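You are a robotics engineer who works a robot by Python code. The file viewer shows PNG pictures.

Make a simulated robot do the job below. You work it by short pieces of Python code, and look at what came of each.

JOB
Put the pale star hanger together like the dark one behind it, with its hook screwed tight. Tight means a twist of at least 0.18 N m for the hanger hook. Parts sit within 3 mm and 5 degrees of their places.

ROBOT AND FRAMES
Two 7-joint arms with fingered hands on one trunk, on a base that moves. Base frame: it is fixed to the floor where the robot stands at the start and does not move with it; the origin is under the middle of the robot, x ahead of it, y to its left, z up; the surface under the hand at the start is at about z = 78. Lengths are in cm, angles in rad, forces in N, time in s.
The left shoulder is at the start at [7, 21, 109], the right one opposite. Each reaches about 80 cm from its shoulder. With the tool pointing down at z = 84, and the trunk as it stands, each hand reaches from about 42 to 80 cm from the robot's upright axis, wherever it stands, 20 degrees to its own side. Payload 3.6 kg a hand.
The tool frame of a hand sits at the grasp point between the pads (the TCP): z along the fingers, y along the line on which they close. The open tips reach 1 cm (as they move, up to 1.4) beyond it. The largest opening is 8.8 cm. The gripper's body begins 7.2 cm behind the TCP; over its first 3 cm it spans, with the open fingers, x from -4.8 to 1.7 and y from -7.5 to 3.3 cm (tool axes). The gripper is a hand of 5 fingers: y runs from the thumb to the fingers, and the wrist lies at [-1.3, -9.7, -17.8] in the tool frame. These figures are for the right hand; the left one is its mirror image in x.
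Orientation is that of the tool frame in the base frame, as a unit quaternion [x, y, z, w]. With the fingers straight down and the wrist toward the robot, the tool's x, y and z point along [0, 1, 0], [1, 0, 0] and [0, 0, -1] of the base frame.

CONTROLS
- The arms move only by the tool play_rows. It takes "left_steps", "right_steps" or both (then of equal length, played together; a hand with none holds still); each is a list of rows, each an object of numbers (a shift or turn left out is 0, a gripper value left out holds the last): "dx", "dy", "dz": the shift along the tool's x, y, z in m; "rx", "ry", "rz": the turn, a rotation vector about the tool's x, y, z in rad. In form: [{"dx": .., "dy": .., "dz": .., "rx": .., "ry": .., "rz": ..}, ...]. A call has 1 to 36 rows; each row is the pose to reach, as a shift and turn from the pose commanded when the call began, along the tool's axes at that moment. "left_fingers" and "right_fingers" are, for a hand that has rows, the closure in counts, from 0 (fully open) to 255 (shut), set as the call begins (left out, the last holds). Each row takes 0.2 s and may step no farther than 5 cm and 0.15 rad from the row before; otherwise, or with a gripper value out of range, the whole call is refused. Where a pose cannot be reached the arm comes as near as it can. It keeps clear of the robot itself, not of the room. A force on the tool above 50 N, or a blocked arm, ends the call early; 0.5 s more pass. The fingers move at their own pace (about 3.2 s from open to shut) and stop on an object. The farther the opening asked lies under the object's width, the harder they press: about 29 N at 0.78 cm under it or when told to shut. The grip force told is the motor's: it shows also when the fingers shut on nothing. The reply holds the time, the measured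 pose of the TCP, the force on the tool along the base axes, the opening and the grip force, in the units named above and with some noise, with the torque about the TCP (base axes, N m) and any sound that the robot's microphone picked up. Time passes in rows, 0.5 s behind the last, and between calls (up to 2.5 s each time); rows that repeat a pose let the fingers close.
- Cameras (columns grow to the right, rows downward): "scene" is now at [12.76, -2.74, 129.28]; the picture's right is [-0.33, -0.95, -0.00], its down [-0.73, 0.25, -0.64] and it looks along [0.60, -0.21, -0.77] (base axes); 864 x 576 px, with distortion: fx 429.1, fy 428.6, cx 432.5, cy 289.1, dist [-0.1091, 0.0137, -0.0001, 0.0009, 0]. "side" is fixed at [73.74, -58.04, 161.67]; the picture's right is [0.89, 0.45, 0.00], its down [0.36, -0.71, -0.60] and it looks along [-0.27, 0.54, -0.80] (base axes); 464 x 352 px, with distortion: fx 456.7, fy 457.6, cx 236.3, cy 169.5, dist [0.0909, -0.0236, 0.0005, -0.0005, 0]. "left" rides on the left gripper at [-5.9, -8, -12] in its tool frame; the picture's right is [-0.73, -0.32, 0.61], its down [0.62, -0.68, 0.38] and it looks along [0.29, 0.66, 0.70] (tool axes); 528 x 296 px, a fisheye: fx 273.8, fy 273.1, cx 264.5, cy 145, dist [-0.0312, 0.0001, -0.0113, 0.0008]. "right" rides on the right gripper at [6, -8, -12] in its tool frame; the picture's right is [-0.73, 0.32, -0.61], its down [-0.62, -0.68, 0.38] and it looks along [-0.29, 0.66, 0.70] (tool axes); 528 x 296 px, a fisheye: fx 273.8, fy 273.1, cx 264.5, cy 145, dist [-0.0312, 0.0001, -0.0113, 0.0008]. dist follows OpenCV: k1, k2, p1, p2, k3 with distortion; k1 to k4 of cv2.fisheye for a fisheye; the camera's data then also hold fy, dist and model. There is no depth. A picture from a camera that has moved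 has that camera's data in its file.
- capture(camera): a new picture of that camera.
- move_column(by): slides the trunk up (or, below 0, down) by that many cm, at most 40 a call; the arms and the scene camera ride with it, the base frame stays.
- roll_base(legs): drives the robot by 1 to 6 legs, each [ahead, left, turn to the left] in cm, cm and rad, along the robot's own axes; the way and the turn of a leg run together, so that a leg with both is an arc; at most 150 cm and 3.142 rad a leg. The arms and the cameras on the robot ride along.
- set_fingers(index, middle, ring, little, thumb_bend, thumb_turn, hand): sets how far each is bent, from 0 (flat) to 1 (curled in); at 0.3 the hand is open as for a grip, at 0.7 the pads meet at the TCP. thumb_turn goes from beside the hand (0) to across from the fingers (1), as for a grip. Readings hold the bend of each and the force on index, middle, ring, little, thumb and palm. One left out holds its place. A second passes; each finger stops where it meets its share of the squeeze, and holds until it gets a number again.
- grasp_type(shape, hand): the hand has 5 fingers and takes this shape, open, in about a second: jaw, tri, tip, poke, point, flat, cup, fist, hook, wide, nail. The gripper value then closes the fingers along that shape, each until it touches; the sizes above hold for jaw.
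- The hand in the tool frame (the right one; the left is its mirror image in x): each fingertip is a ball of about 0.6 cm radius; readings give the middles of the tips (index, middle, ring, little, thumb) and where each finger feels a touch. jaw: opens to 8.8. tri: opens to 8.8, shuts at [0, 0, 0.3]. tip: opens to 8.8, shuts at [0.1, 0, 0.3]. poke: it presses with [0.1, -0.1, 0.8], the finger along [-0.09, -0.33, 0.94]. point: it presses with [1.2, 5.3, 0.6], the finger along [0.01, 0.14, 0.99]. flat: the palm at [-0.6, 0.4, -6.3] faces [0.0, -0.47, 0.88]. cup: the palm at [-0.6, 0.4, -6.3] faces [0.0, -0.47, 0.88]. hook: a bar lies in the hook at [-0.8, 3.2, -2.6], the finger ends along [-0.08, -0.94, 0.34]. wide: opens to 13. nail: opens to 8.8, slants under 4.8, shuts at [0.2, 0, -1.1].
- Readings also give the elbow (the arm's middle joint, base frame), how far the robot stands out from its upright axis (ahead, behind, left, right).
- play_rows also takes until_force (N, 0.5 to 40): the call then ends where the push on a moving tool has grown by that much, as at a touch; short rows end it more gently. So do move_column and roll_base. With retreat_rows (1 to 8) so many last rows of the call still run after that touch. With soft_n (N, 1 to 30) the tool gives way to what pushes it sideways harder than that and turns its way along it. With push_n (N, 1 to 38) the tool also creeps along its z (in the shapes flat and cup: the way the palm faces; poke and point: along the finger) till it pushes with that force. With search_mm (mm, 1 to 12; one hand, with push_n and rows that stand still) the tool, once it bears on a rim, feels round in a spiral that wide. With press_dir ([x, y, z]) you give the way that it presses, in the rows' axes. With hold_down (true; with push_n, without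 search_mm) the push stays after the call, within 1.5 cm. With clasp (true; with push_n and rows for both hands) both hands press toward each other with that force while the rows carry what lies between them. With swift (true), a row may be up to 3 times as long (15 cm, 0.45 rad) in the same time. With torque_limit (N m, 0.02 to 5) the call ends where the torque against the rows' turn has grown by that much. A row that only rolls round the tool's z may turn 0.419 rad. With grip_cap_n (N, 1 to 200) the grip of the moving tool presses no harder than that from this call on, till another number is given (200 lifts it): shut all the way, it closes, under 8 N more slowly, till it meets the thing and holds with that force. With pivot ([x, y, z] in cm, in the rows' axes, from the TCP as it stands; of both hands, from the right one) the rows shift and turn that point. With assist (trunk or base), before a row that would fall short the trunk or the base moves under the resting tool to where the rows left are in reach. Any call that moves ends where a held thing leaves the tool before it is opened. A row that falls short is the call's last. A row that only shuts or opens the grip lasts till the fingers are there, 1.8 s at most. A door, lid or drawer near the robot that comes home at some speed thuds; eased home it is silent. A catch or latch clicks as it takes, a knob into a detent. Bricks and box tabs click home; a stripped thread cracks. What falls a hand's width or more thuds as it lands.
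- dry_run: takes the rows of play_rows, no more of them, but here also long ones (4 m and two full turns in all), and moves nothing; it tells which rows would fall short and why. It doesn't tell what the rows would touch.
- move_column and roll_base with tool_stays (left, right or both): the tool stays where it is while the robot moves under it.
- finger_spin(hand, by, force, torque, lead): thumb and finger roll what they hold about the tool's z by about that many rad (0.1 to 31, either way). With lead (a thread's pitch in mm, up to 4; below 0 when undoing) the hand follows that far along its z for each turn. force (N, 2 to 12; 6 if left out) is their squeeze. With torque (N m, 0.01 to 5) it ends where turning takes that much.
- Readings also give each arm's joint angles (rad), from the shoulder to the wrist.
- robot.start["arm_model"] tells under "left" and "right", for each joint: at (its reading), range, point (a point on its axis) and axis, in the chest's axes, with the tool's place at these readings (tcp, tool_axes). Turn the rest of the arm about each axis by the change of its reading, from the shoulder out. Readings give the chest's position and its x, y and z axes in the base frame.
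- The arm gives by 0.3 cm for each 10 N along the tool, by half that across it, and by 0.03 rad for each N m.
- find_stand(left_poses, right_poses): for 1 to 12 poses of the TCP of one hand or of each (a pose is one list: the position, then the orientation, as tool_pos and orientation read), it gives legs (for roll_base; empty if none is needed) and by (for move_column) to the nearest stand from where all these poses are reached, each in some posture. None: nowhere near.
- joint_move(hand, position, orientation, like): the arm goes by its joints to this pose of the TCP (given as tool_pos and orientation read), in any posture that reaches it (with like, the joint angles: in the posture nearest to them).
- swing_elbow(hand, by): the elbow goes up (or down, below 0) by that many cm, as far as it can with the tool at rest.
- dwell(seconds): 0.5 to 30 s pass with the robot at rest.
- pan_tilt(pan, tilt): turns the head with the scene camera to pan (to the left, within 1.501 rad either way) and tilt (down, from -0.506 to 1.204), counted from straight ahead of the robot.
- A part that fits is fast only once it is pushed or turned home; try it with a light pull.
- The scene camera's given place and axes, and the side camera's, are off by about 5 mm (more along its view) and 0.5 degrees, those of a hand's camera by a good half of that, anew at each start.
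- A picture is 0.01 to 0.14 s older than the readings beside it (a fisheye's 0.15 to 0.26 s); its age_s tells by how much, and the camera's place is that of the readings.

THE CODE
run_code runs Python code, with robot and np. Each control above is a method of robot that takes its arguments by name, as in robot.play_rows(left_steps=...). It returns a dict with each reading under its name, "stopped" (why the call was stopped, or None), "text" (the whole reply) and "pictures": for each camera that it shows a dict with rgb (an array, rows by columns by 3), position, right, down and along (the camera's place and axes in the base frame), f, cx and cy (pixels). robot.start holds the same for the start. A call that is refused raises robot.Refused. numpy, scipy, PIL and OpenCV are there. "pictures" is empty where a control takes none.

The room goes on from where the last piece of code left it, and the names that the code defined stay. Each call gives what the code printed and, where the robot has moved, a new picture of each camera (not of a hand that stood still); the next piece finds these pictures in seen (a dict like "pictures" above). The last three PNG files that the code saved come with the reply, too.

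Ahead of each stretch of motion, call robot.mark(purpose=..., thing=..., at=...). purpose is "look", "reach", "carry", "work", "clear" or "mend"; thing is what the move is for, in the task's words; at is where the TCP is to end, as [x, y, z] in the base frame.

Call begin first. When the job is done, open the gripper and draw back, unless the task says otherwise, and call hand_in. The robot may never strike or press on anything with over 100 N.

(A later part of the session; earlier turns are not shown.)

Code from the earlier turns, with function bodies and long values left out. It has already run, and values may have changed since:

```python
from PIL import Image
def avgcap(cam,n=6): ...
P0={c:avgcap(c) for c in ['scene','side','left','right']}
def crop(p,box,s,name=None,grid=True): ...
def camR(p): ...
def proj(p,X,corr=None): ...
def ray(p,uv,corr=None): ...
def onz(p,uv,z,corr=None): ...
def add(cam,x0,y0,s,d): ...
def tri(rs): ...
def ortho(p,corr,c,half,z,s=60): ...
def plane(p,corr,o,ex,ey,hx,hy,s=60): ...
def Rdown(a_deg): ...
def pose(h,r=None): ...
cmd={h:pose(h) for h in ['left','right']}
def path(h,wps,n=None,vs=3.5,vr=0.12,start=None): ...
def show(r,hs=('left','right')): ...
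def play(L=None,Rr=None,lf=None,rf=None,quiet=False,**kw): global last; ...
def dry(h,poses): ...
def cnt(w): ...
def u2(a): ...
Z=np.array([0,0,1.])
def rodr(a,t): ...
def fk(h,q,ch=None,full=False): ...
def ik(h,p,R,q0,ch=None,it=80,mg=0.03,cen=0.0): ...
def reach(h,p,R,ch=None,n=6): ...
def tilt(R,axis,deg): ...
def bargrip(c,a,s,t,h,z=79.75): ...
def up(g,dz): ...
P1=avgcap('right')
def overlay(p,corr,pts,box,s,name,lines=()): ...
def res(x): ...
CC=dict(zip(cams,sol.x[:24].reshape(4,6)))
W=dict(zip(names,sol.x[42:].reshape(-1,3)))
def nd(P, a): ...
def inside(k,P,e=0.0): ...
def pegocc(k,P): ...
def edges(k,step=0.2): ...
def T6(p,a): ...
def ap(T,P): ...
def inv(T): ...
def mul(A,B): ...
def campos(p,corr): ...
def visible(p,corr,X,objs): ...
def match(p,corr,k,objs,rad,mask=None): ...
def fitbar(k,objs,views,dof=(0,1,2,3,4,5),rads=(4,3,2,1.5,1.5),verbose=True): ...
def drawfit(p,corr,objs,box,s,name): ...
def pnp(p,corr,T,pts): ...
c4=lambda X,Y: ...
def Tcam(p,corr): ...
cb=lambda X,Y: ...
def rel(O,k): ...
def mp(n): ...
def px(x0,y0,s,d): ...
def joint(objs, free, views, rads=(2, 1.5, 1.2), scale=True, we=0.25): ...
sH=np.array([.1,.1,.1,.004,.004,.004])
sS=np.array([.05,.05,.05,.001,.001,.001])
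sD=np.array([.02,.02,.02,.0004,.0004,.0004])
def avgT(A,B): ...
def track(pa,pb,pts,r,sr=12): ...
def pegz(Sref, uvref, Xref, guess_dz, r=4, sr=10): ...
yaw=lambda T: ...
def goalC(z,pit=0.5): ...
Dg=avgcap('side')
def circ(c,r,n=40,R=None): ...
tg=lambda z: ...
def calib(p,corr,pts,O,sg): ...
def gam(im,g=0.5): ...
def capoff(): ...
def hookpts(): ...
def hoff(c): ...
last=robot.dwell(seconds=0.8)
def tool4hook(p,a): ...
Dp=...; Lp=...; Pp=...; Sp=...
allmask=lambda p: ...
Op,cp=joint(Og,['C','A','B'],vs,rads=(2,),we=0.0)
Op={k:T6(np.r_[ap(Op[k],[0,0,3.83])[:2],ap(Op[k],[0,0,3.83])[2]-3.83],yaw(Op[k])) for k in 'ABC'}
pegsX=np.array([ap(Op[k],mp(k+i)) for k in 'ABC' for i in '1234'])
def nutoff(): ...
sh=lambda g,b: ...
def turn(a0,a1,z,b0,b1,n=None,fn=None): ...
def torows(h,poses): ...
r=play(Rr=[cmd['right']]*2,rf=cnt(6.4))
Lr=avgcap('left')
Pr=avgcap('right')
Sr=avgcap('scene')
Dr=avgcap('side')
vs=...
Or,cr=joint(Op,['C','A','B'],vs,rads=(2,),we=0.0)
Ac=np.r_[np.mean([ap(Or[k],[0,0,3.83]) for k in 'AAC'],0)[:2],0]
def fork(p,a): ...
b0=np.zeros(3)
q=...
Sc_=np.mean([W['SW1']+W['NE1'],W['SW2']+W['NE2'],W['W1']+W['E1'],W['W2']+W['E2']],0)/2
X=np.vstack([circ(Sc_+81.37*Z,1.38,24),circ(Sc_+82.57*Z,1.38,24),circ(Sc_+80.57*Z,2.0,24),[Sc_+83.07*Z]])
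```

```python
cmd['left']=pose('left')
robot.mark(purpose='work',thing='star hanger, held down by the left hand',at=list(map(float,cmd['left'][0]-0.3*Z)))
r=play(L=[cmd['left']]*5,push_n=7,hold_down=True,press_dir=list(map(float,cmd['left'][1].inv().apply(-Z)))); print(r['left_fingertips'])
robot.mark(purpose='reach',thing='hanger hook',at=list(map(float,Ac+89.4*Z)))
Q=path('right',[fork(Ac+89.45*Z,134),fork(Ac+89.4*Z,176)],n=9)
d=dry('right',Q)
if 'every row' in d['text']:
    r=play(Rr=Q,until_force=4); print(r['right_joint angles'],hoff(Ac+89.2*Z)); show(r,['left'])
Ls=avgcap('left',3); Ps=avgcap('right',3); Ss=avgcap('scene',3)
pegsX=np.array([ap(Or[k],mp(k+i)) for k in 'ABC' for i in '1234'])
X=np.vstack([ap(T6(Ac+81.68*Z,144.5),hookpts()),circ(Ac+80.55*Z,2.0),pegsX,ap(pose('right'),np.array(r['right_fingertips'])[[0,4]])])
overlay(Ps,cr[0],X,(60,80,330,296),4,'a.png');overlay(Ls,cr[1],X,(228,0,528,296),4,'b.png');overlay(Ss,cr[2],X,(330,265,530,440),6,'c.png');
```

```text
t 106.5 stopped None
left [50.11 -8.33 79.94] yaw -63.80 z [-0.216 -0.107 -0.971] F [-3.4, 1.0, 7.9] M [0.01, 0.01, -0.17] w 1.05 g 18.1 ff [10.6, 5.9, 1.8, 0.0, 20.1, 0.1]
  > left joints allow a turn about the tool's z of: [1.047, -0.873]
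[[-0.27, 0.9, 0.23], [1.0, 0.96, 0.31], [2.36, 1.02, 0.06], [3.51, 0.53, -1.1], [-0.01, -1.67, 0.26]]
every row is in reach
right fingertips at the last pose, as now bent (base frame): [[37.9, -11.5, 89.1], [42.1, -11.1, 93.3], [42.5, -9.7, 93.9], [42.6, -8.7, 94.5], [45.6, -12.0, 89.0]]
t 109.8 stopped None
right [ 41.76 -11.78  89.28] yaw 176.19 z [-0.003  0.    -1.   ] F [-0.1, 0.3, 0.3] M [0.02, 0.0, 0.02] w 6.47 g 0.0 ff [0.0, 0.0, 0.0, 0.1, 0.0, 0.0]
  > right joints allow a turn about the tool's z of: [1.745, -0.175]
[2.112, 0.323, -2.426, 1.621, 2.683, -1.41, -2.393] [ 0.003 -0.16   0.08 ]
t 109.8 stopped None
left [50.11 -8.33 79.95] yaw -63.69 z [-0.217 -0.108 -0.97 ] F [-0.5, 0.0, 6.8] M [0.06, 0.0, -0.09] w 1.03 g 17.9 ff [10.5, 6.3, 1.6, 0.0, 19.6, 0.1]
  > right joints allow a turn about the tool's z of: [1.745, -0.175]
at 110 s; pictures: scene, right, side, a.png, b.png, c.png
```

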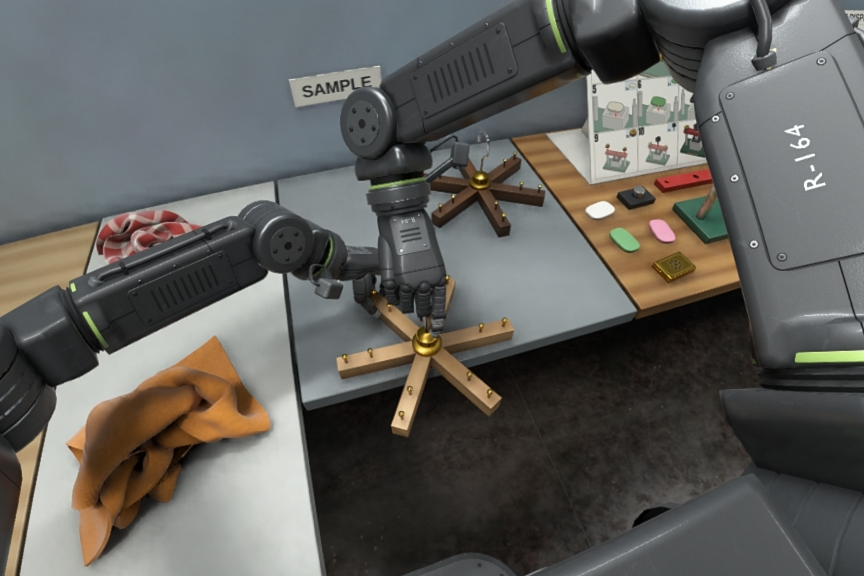

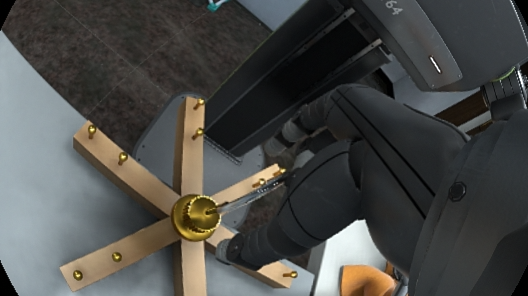

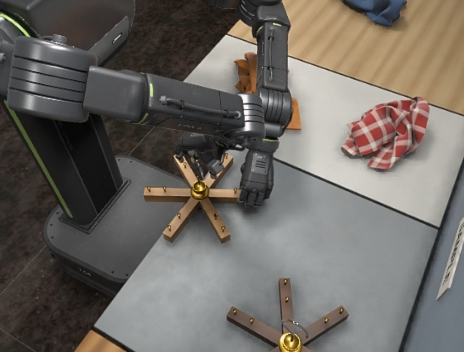

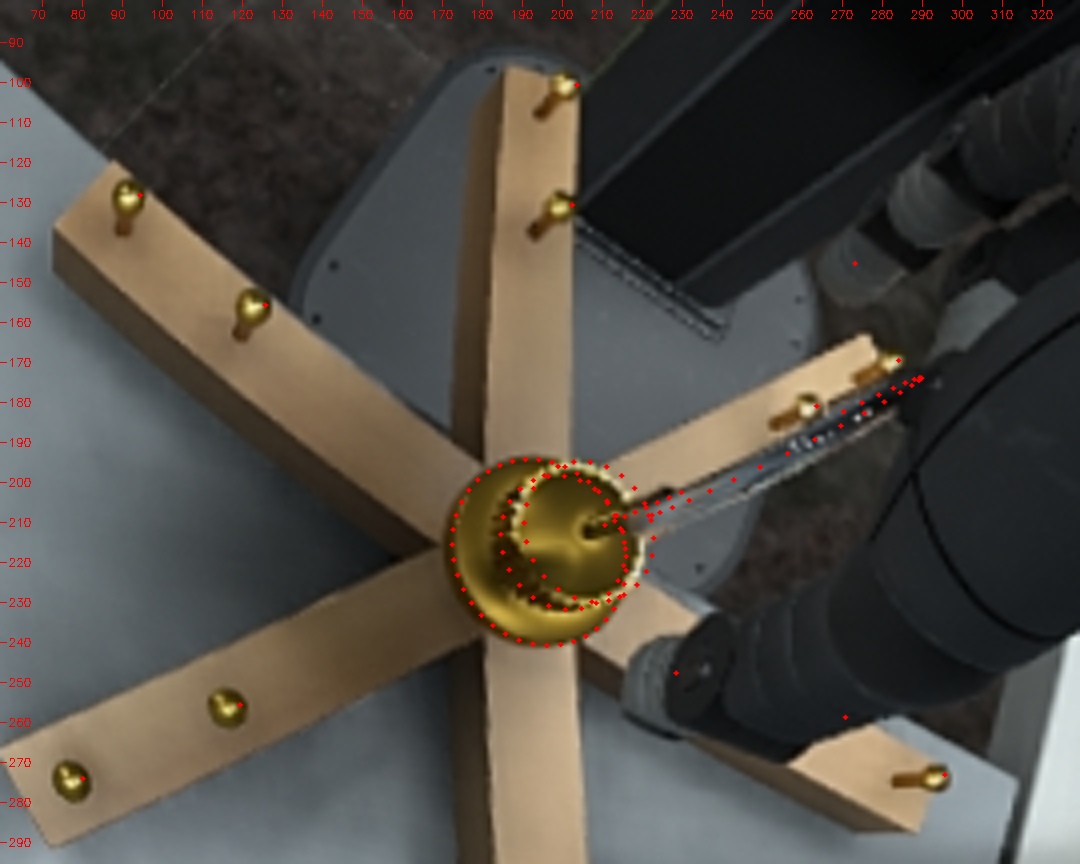

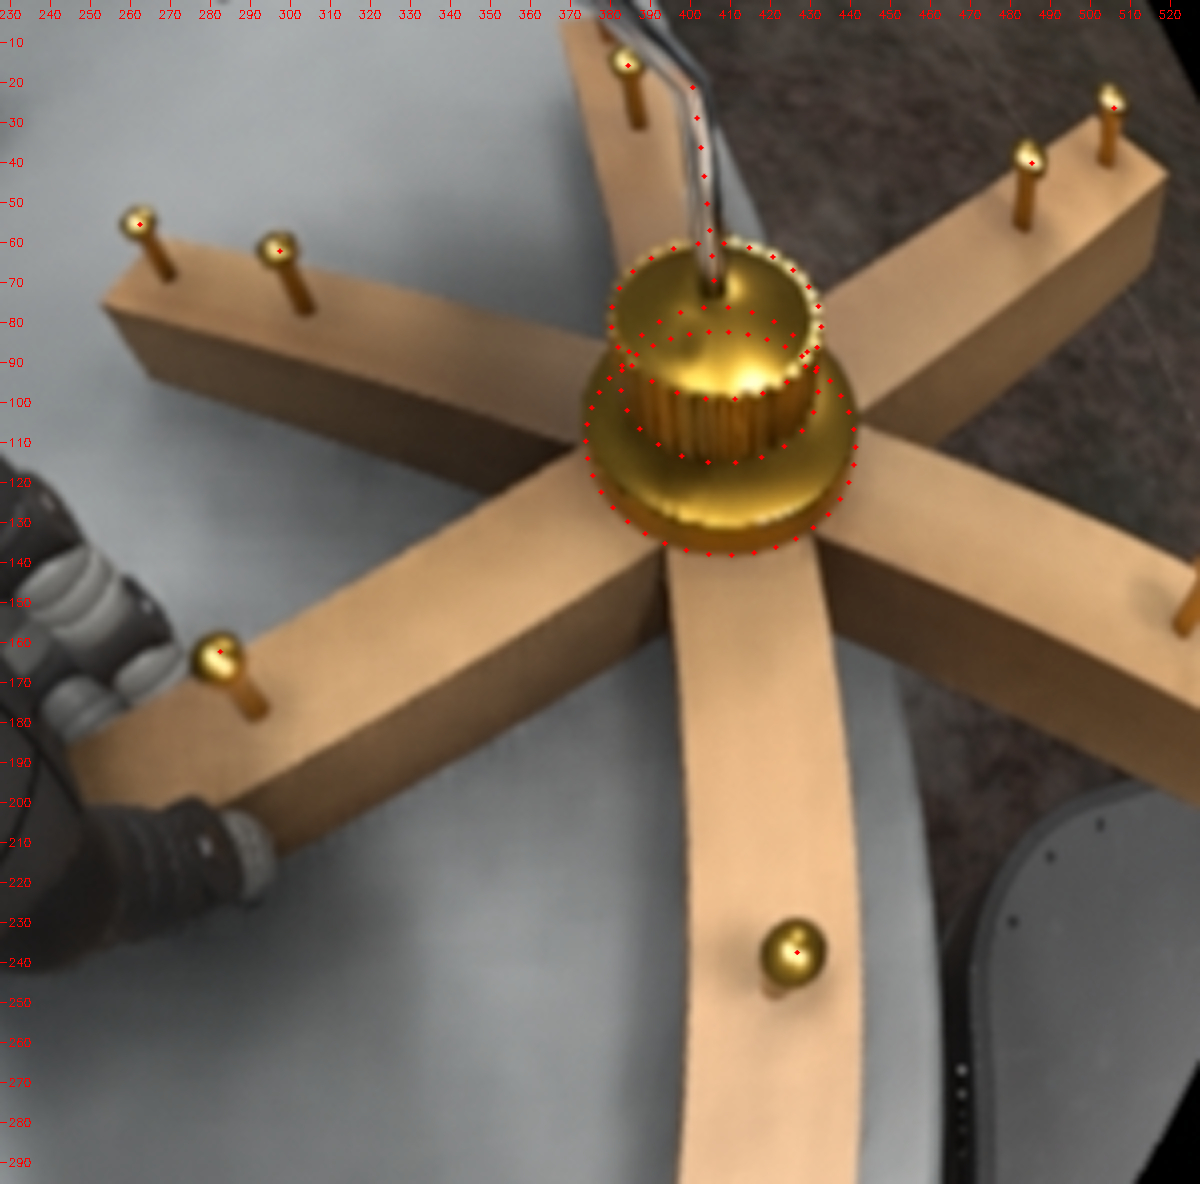

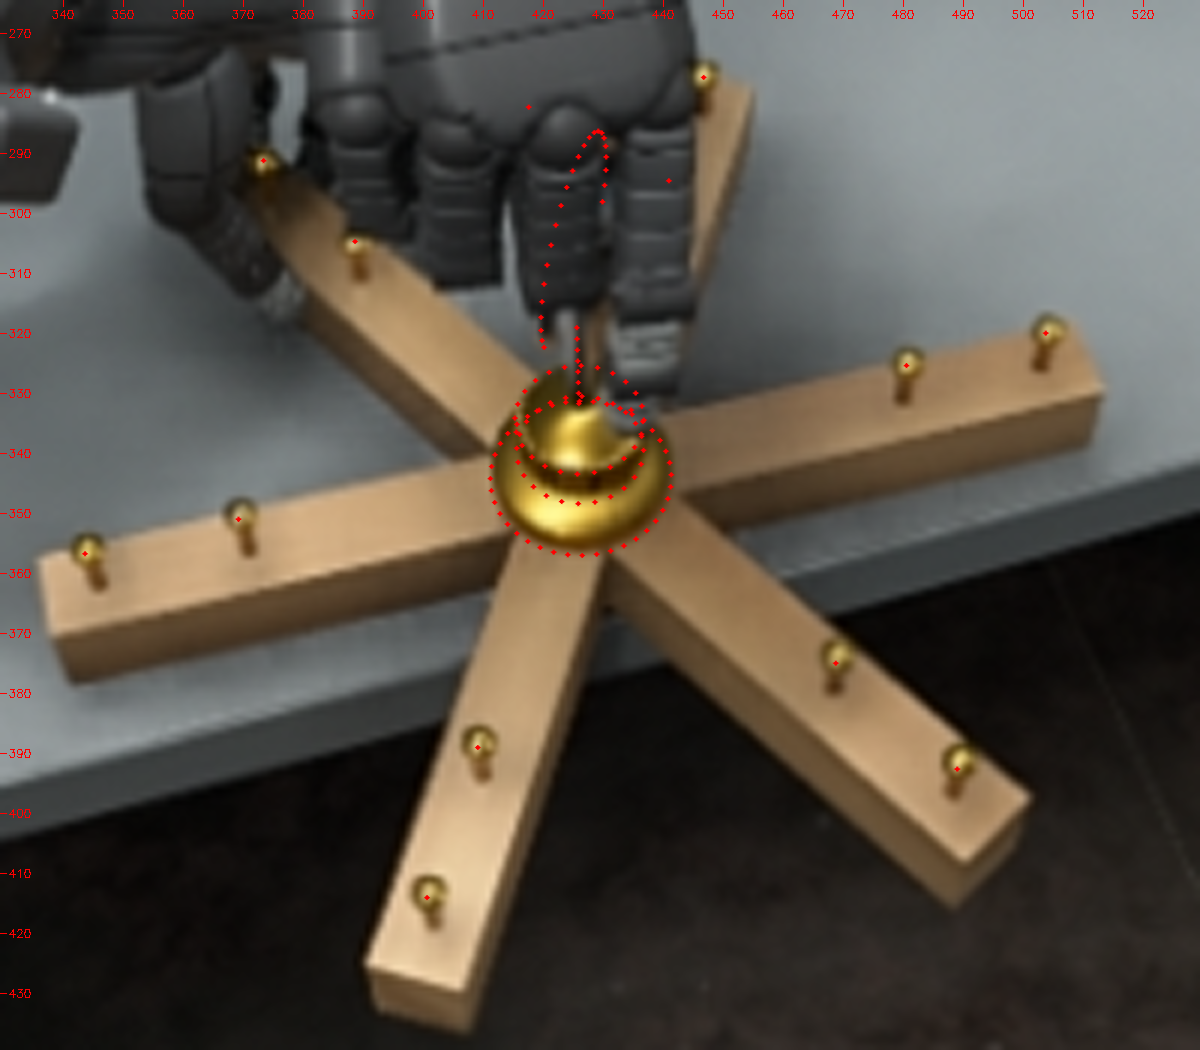

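```python
r=play(Rr=[cmd['right']],rf=cnt(2.1)); print(r['right_fingertips'])
robot.mark(purpose='work',thing='hanger hook, screwed on',at=list(map(float,Ac+89.4*Z)))
Ac=Ac+[0.04,-0.02,0]
if max(r['right_finger forces'])<1.5:
    Q=turn(176,115,89.4,b0,b0,fn=fork)
    r=play(Rr=Q,torque_limit=0.13); print(r['right_fingertips'],r.get('right_touch'),hoff(Ac+89.2*Z)); show(r,['left'])
def look(ah,zn=81.68):
    global Ls,Ps,Ss
    Ls=avgcap('left',3); Ps=avgcap('right',3); Ss=avgcap('scene',3)
    X=np.vstack([ap(T6(Ac+zn*Z,ah),hookpts()),circ(Ac+80.55*Z,2.0),pegsX,ap(pose('right'),np.array(last['right_fingertips'])[[0,4]])])
    overlay(Ps,cr[0],X,(150,120,320,260),6,'a.png');overlay(Ls,cr[1],X,(340,0,528,150),6,'b.png');overlay(Ss,cr[2],X,(330,265,530,440),5,'c.png');
look(93)
```

```text
t 111.6 stopped None
right [ 41.76 -11.79  89.28] yaw 176.19 z [-0.003  0.    -1.   ] F [0.4, 0.9, -0.8] M [0.04, -0.01, -0.01] w 2.02 g 0.0 ff [0.0, 0.1, 0.0, 0.1, 0.1, 0.0]
  > right joints allow a turn about the tool's z of: [1.745, -0.175]
[[0.13, 1.4, 0.31], [-0.71, -0.32, -4.07], [-2.11, -0.56, -4.75], [-3.01, -0.6, -5.1], [0.02, -1.49, 0.25]]
t 114.1 stopped None
right [ 41.77 -11.76  89.24] yaw 114.96 z [-0.     0.002 -1.   ] F [1.2, -0.6, 0.8] M [0.01, -0.01, 0.05] w 2.11 g 4.0 ff [0.2, 0.0, 0.0, 0.0, 1.3, 0.1]
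  > right joints allow a turn about the tool's z of: [0.698, -1.222]
[[0.02, 1.6, 0.36], [-0.71, -0.32, -4.07], [-2.11, -0.56, -4.75], [-3.01, -0.6, -5.1], [-0.06, -1.85, 0.26]] [None, None, None, None, [0.62, -1.91, -0.34]] [-0.149 -0.129  0.04 ]
t 114.1 stopped None
left [50.1  -8.35 79.95] yaw -63.55 z [-0.217 -0.108 -0.97 ] F [-2.2, 1.7, 6.8] M [0.05, -0.02, -0.07] w 1.03 g 17.5 ff [10.5, 6.5, 1.0, 0.0, 19.7, 0.0]
  > right joints allow a turn about the tool's z of: [0.698, -1.222]
at 114 s; pictures: scene, right, side, a.png, b.png, c.png
```

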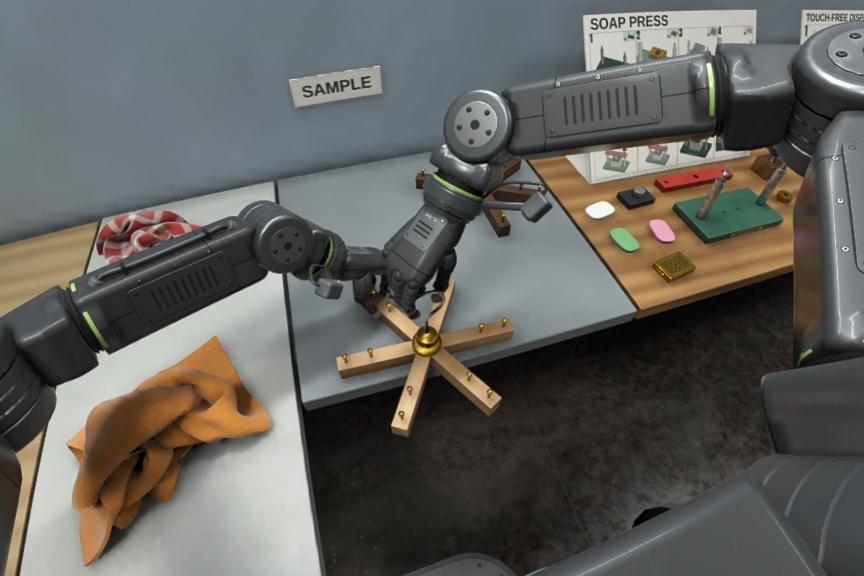

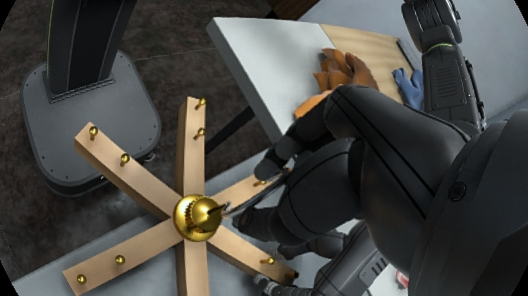

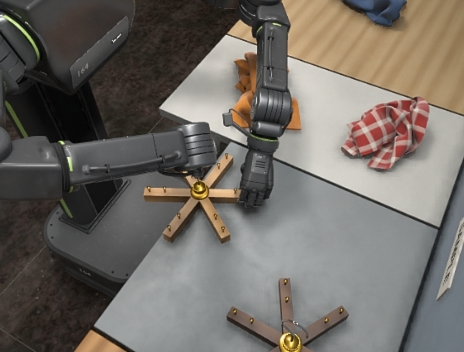

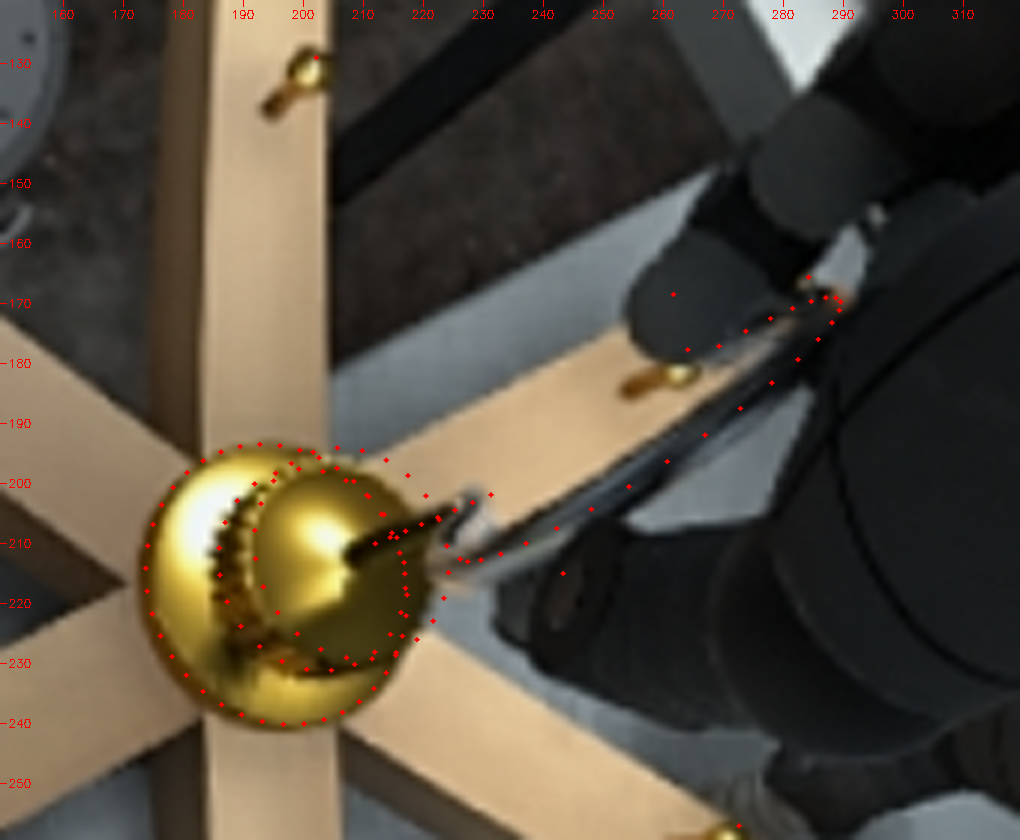

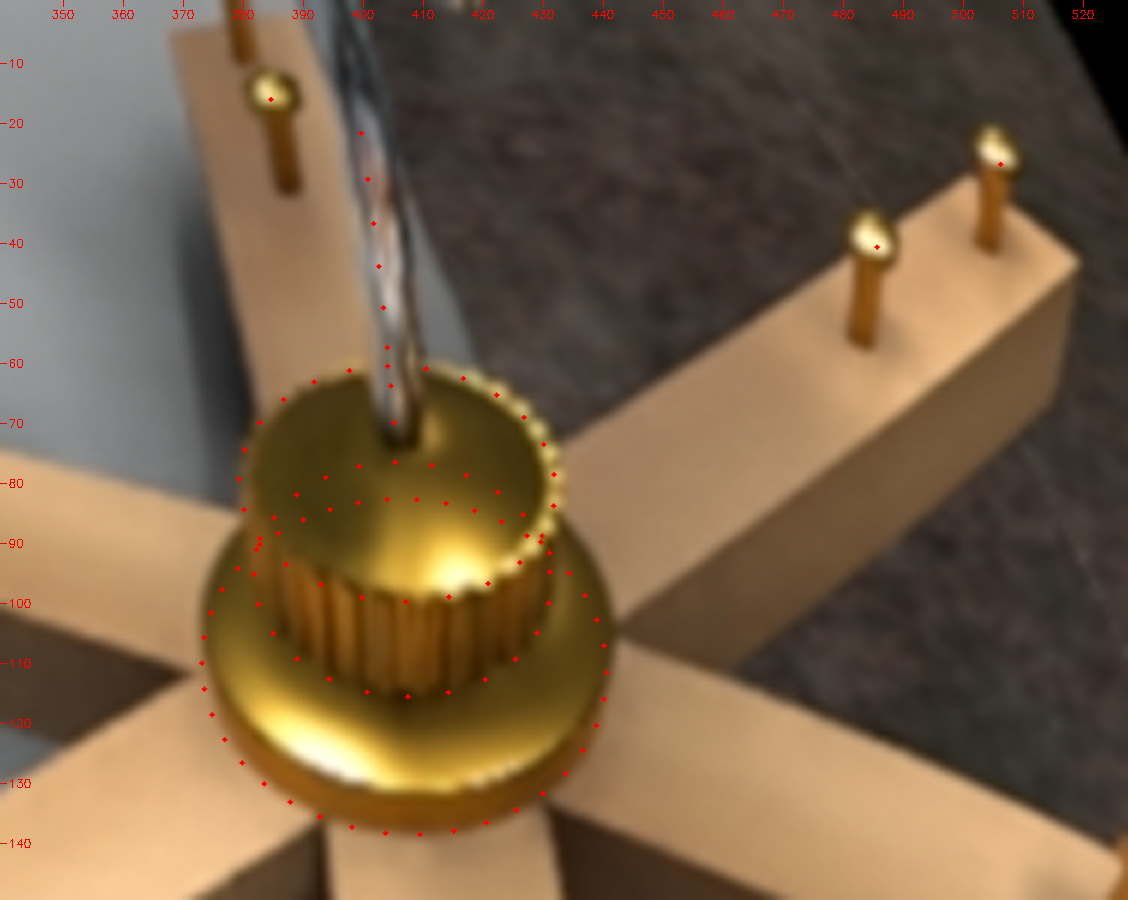

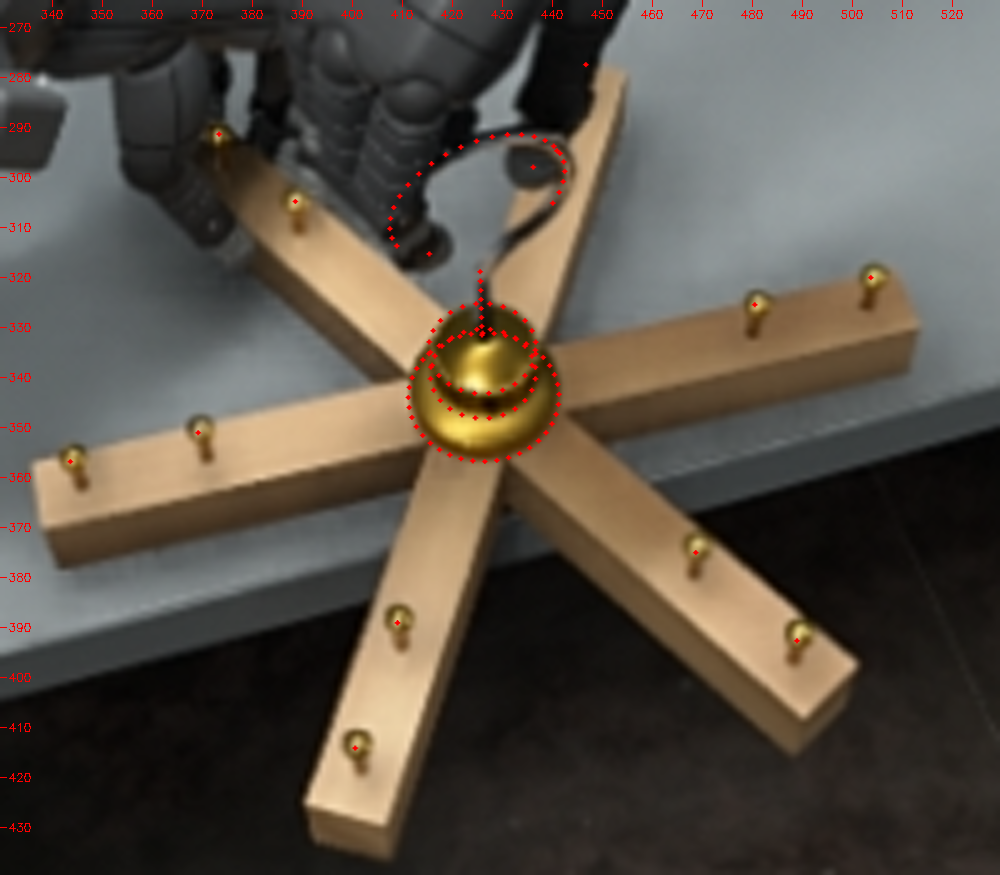

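```python
print(Ls['position'],ap(fork(Ac+89.4*Z,-42),[6,-8,-12]))
b1=np.array([0.14,-0.03,0])
Q=turn(115,-42,89.4,b0,b1,fn=fork)
d=dry('right',Q)
if 'every row' in d['text']:
    r=play(Rr=Q,torque_limit=0.12); print(r['right_fingertips'],r.get('right_touch'),hoff(Ac+89.2*Z),r['right_joint angles']); show(r,['left'])
    hy=lambda:np.degrees(np.arctan2(*pose('right')[1].as_matrix()[[1,0],1]))
    look(hy()-22)
```

```text
[44.01 -2.46 93.06] [ 40.046  -2.058 101.4  ]
every row is in reach
right fingertips at the last pose, as now bent (base frame): [[43.2, -13.0, 89.0], [41.3, -12.2, 93.3], [40.1, -13.1, 94.1], [39.4, -13.7, 94.6], [40.6, -10.7, 89.0]]
t 119.0 stopped None
right [ 41.78 -12.    89.37] yaw -41.84 z [-0.007 -0.003 -1.   ] F [-0.1, -0.5, 1.3] M [0.0, -0.04, 0.05] w 2.11 g 0.8 ff [0.6, 0.0, 0.0, 0.1, 1.1, 0.0]
  > right joints allow a turn about the tool's z of: [1.222, -1.571]
[[0.01, 1.49, 0.24], [-0.69, -0.39, -4.13], [-2.17, -0.59, -4.73], [-3.18, -0.71, -5.25], [-0.1, -1.66, 0.18]] [[-0.42, 1.83, -0.19], None, None, None, [0.51, -1.77, -0.3]] [0.259 0.01  0.168] [2.238, 0.33, -2.288, 2.271, 1.393, -1.36, 2.543]
t 119.0 stopped None
left [50.11 -8.34 79.96] yaw -63.54 z [-0.217 -0.11  -0.97 ] F [-1.3, -0.2, 7.6] M [0.02, 0.0, -0.12] w 1.03 g 17.9 ff [10.9, 6.7, 0.9, 0.0, 19.2, 0.1]
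  > right joints allow a turn about the tool's z of: [1.222, -1.571]
at 119 s; pictures: scene, right, side, a.png, b.png, c.png
```

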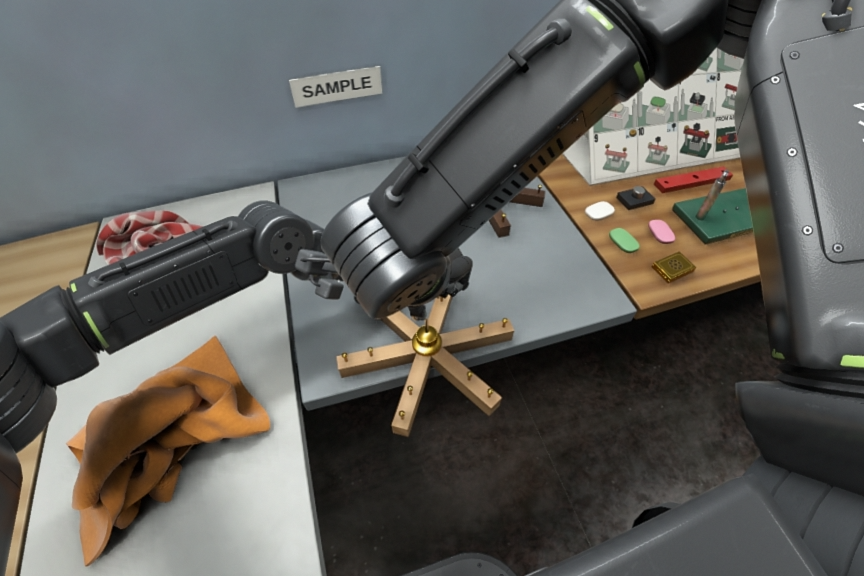

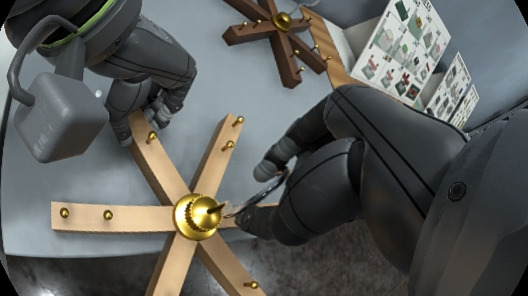

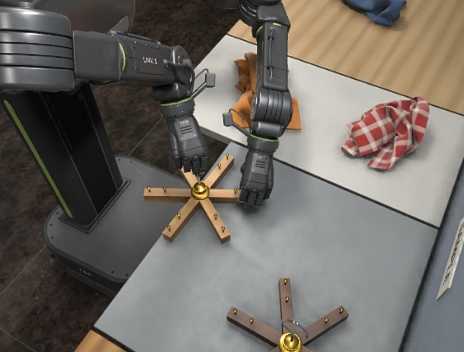

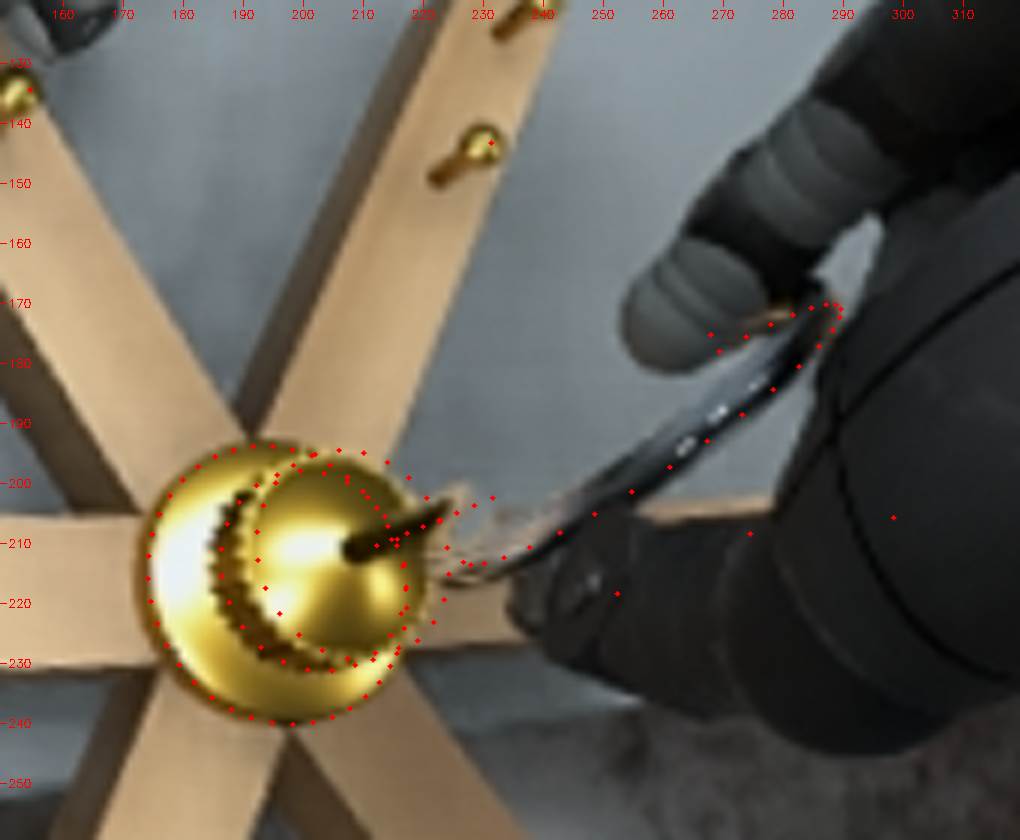

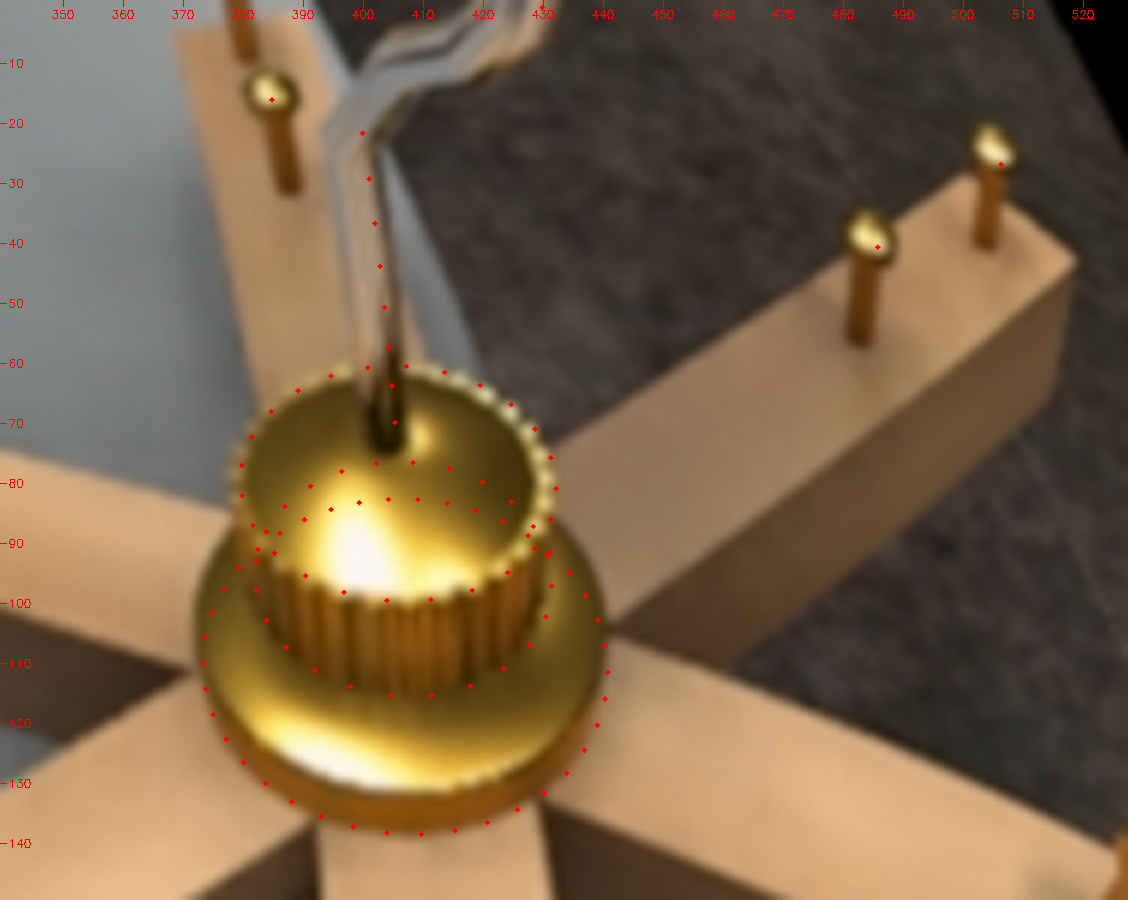

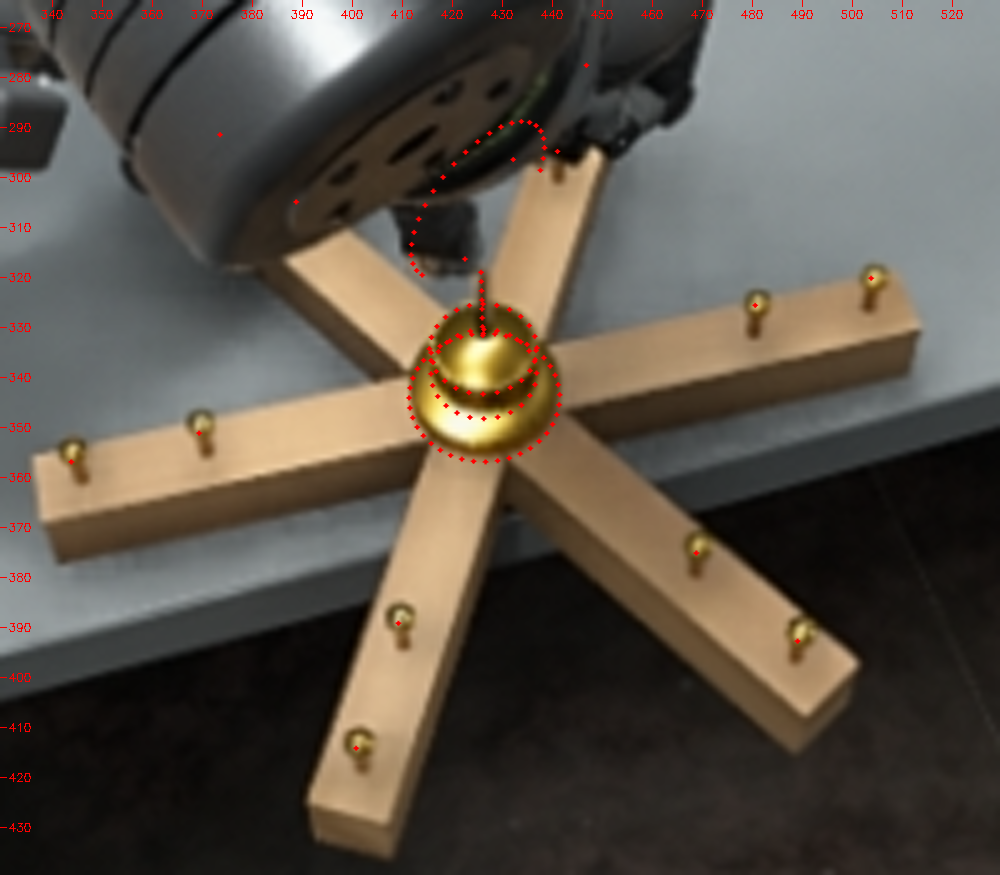

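```python
def back(a0,a1,z0,z1,b0,b1):
    n=int(np.ceil((a1-a0)/8.3))+1
    w=np.ones(n); w[0]=0.6; w[-1]=0.4; A=a0+(a1-a0)*np.cumsum(w)/w.sum(); out=[]
    for i,a in enumerate(A):
        h=min(np.interp(a-a0,[0,8,70],[0,0.1,3.3]),np.interp(a1-a,[0,3.5,11,19],[0,1.1,2.5,3.3]))
        t=(i+1)/n; out.append(sh(fork(Ac+(z0+(z1-z0)*t+h)*Z,a),b0+(b1-b0)*t))
    return out
def stroke(z0,z1,b0,b1,a1=156,aend=-42,lim=0.12):
    Q=back(hy(),a1,z0,z1,b0,b1); d=robot.dry_run(right_steps=torows('right',Q)); print(len(Q),d['text'].split('\n')[0])
    if 'every row' not in d['text']: return None
    robot.mark(purpose='reach',thing='hanger hook, for the next stroke',at=list(map(float,Q[-1][0])))
    r=play(Rr=Q); print(hoff(Ac+(z1-0.2)*Z),r['right_joint angles'])
    if r['stopped'] or max(r['right_finger forces'])>1.5 or 'out of reach' in r['text']: return None
    Q=turn(a1,aend,z1,b1,b1,fn=fork); d=robot.dry_run(right_steps=torows('right',Q)); print(len(Q),d['text'].split('\n')[0])
    if 'every row' not in d['text']: return None
    robot.mark(purpose='work',thing='hanger hook, screwed on',at=list(map(float,Q[-1][0])))
    r=play(Rr=Q,torque_limit=lim); print(r['right_fingertips'],r.get('right_touch'),hoff(Ac+(z1-0.2)*Z)); show(r,['left'])
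    return r
b2=np.array([0.22,0.04,0])
r=stroke(89.4,89.33,b1,b2); look(hy()-22,81.53)
```

```text
25 every row is in reach
t 120.1 stopped stopped in row 4 (right hand): the held thing left the tool; the commanded pose is now the measured one
right [ 41.89 -11.88  90.19] yaw -19.79 z [-0.003  0.    -1.   ] F [-0.3, -0.2, -0.3] M [-0.02, 0.05, 0.02] w 2.29 g 0.1 ff [0.0, 0.0, 0.0, 0.0, 0.0, 0.0]
  > right joints allow a turn about the tool's z of: [1.571, -1.047]
  > stopped in row 4 (right hand): the held thing left the tool; the commanded pose is now the measured one
[0.086 0.046 1.06 ] [2.328, 0.422, -2.367, 2.381, 1.18, -1.168, 2.288]
at 120 s; pictures: scene, right, side, a.png, b.png, c.png
```

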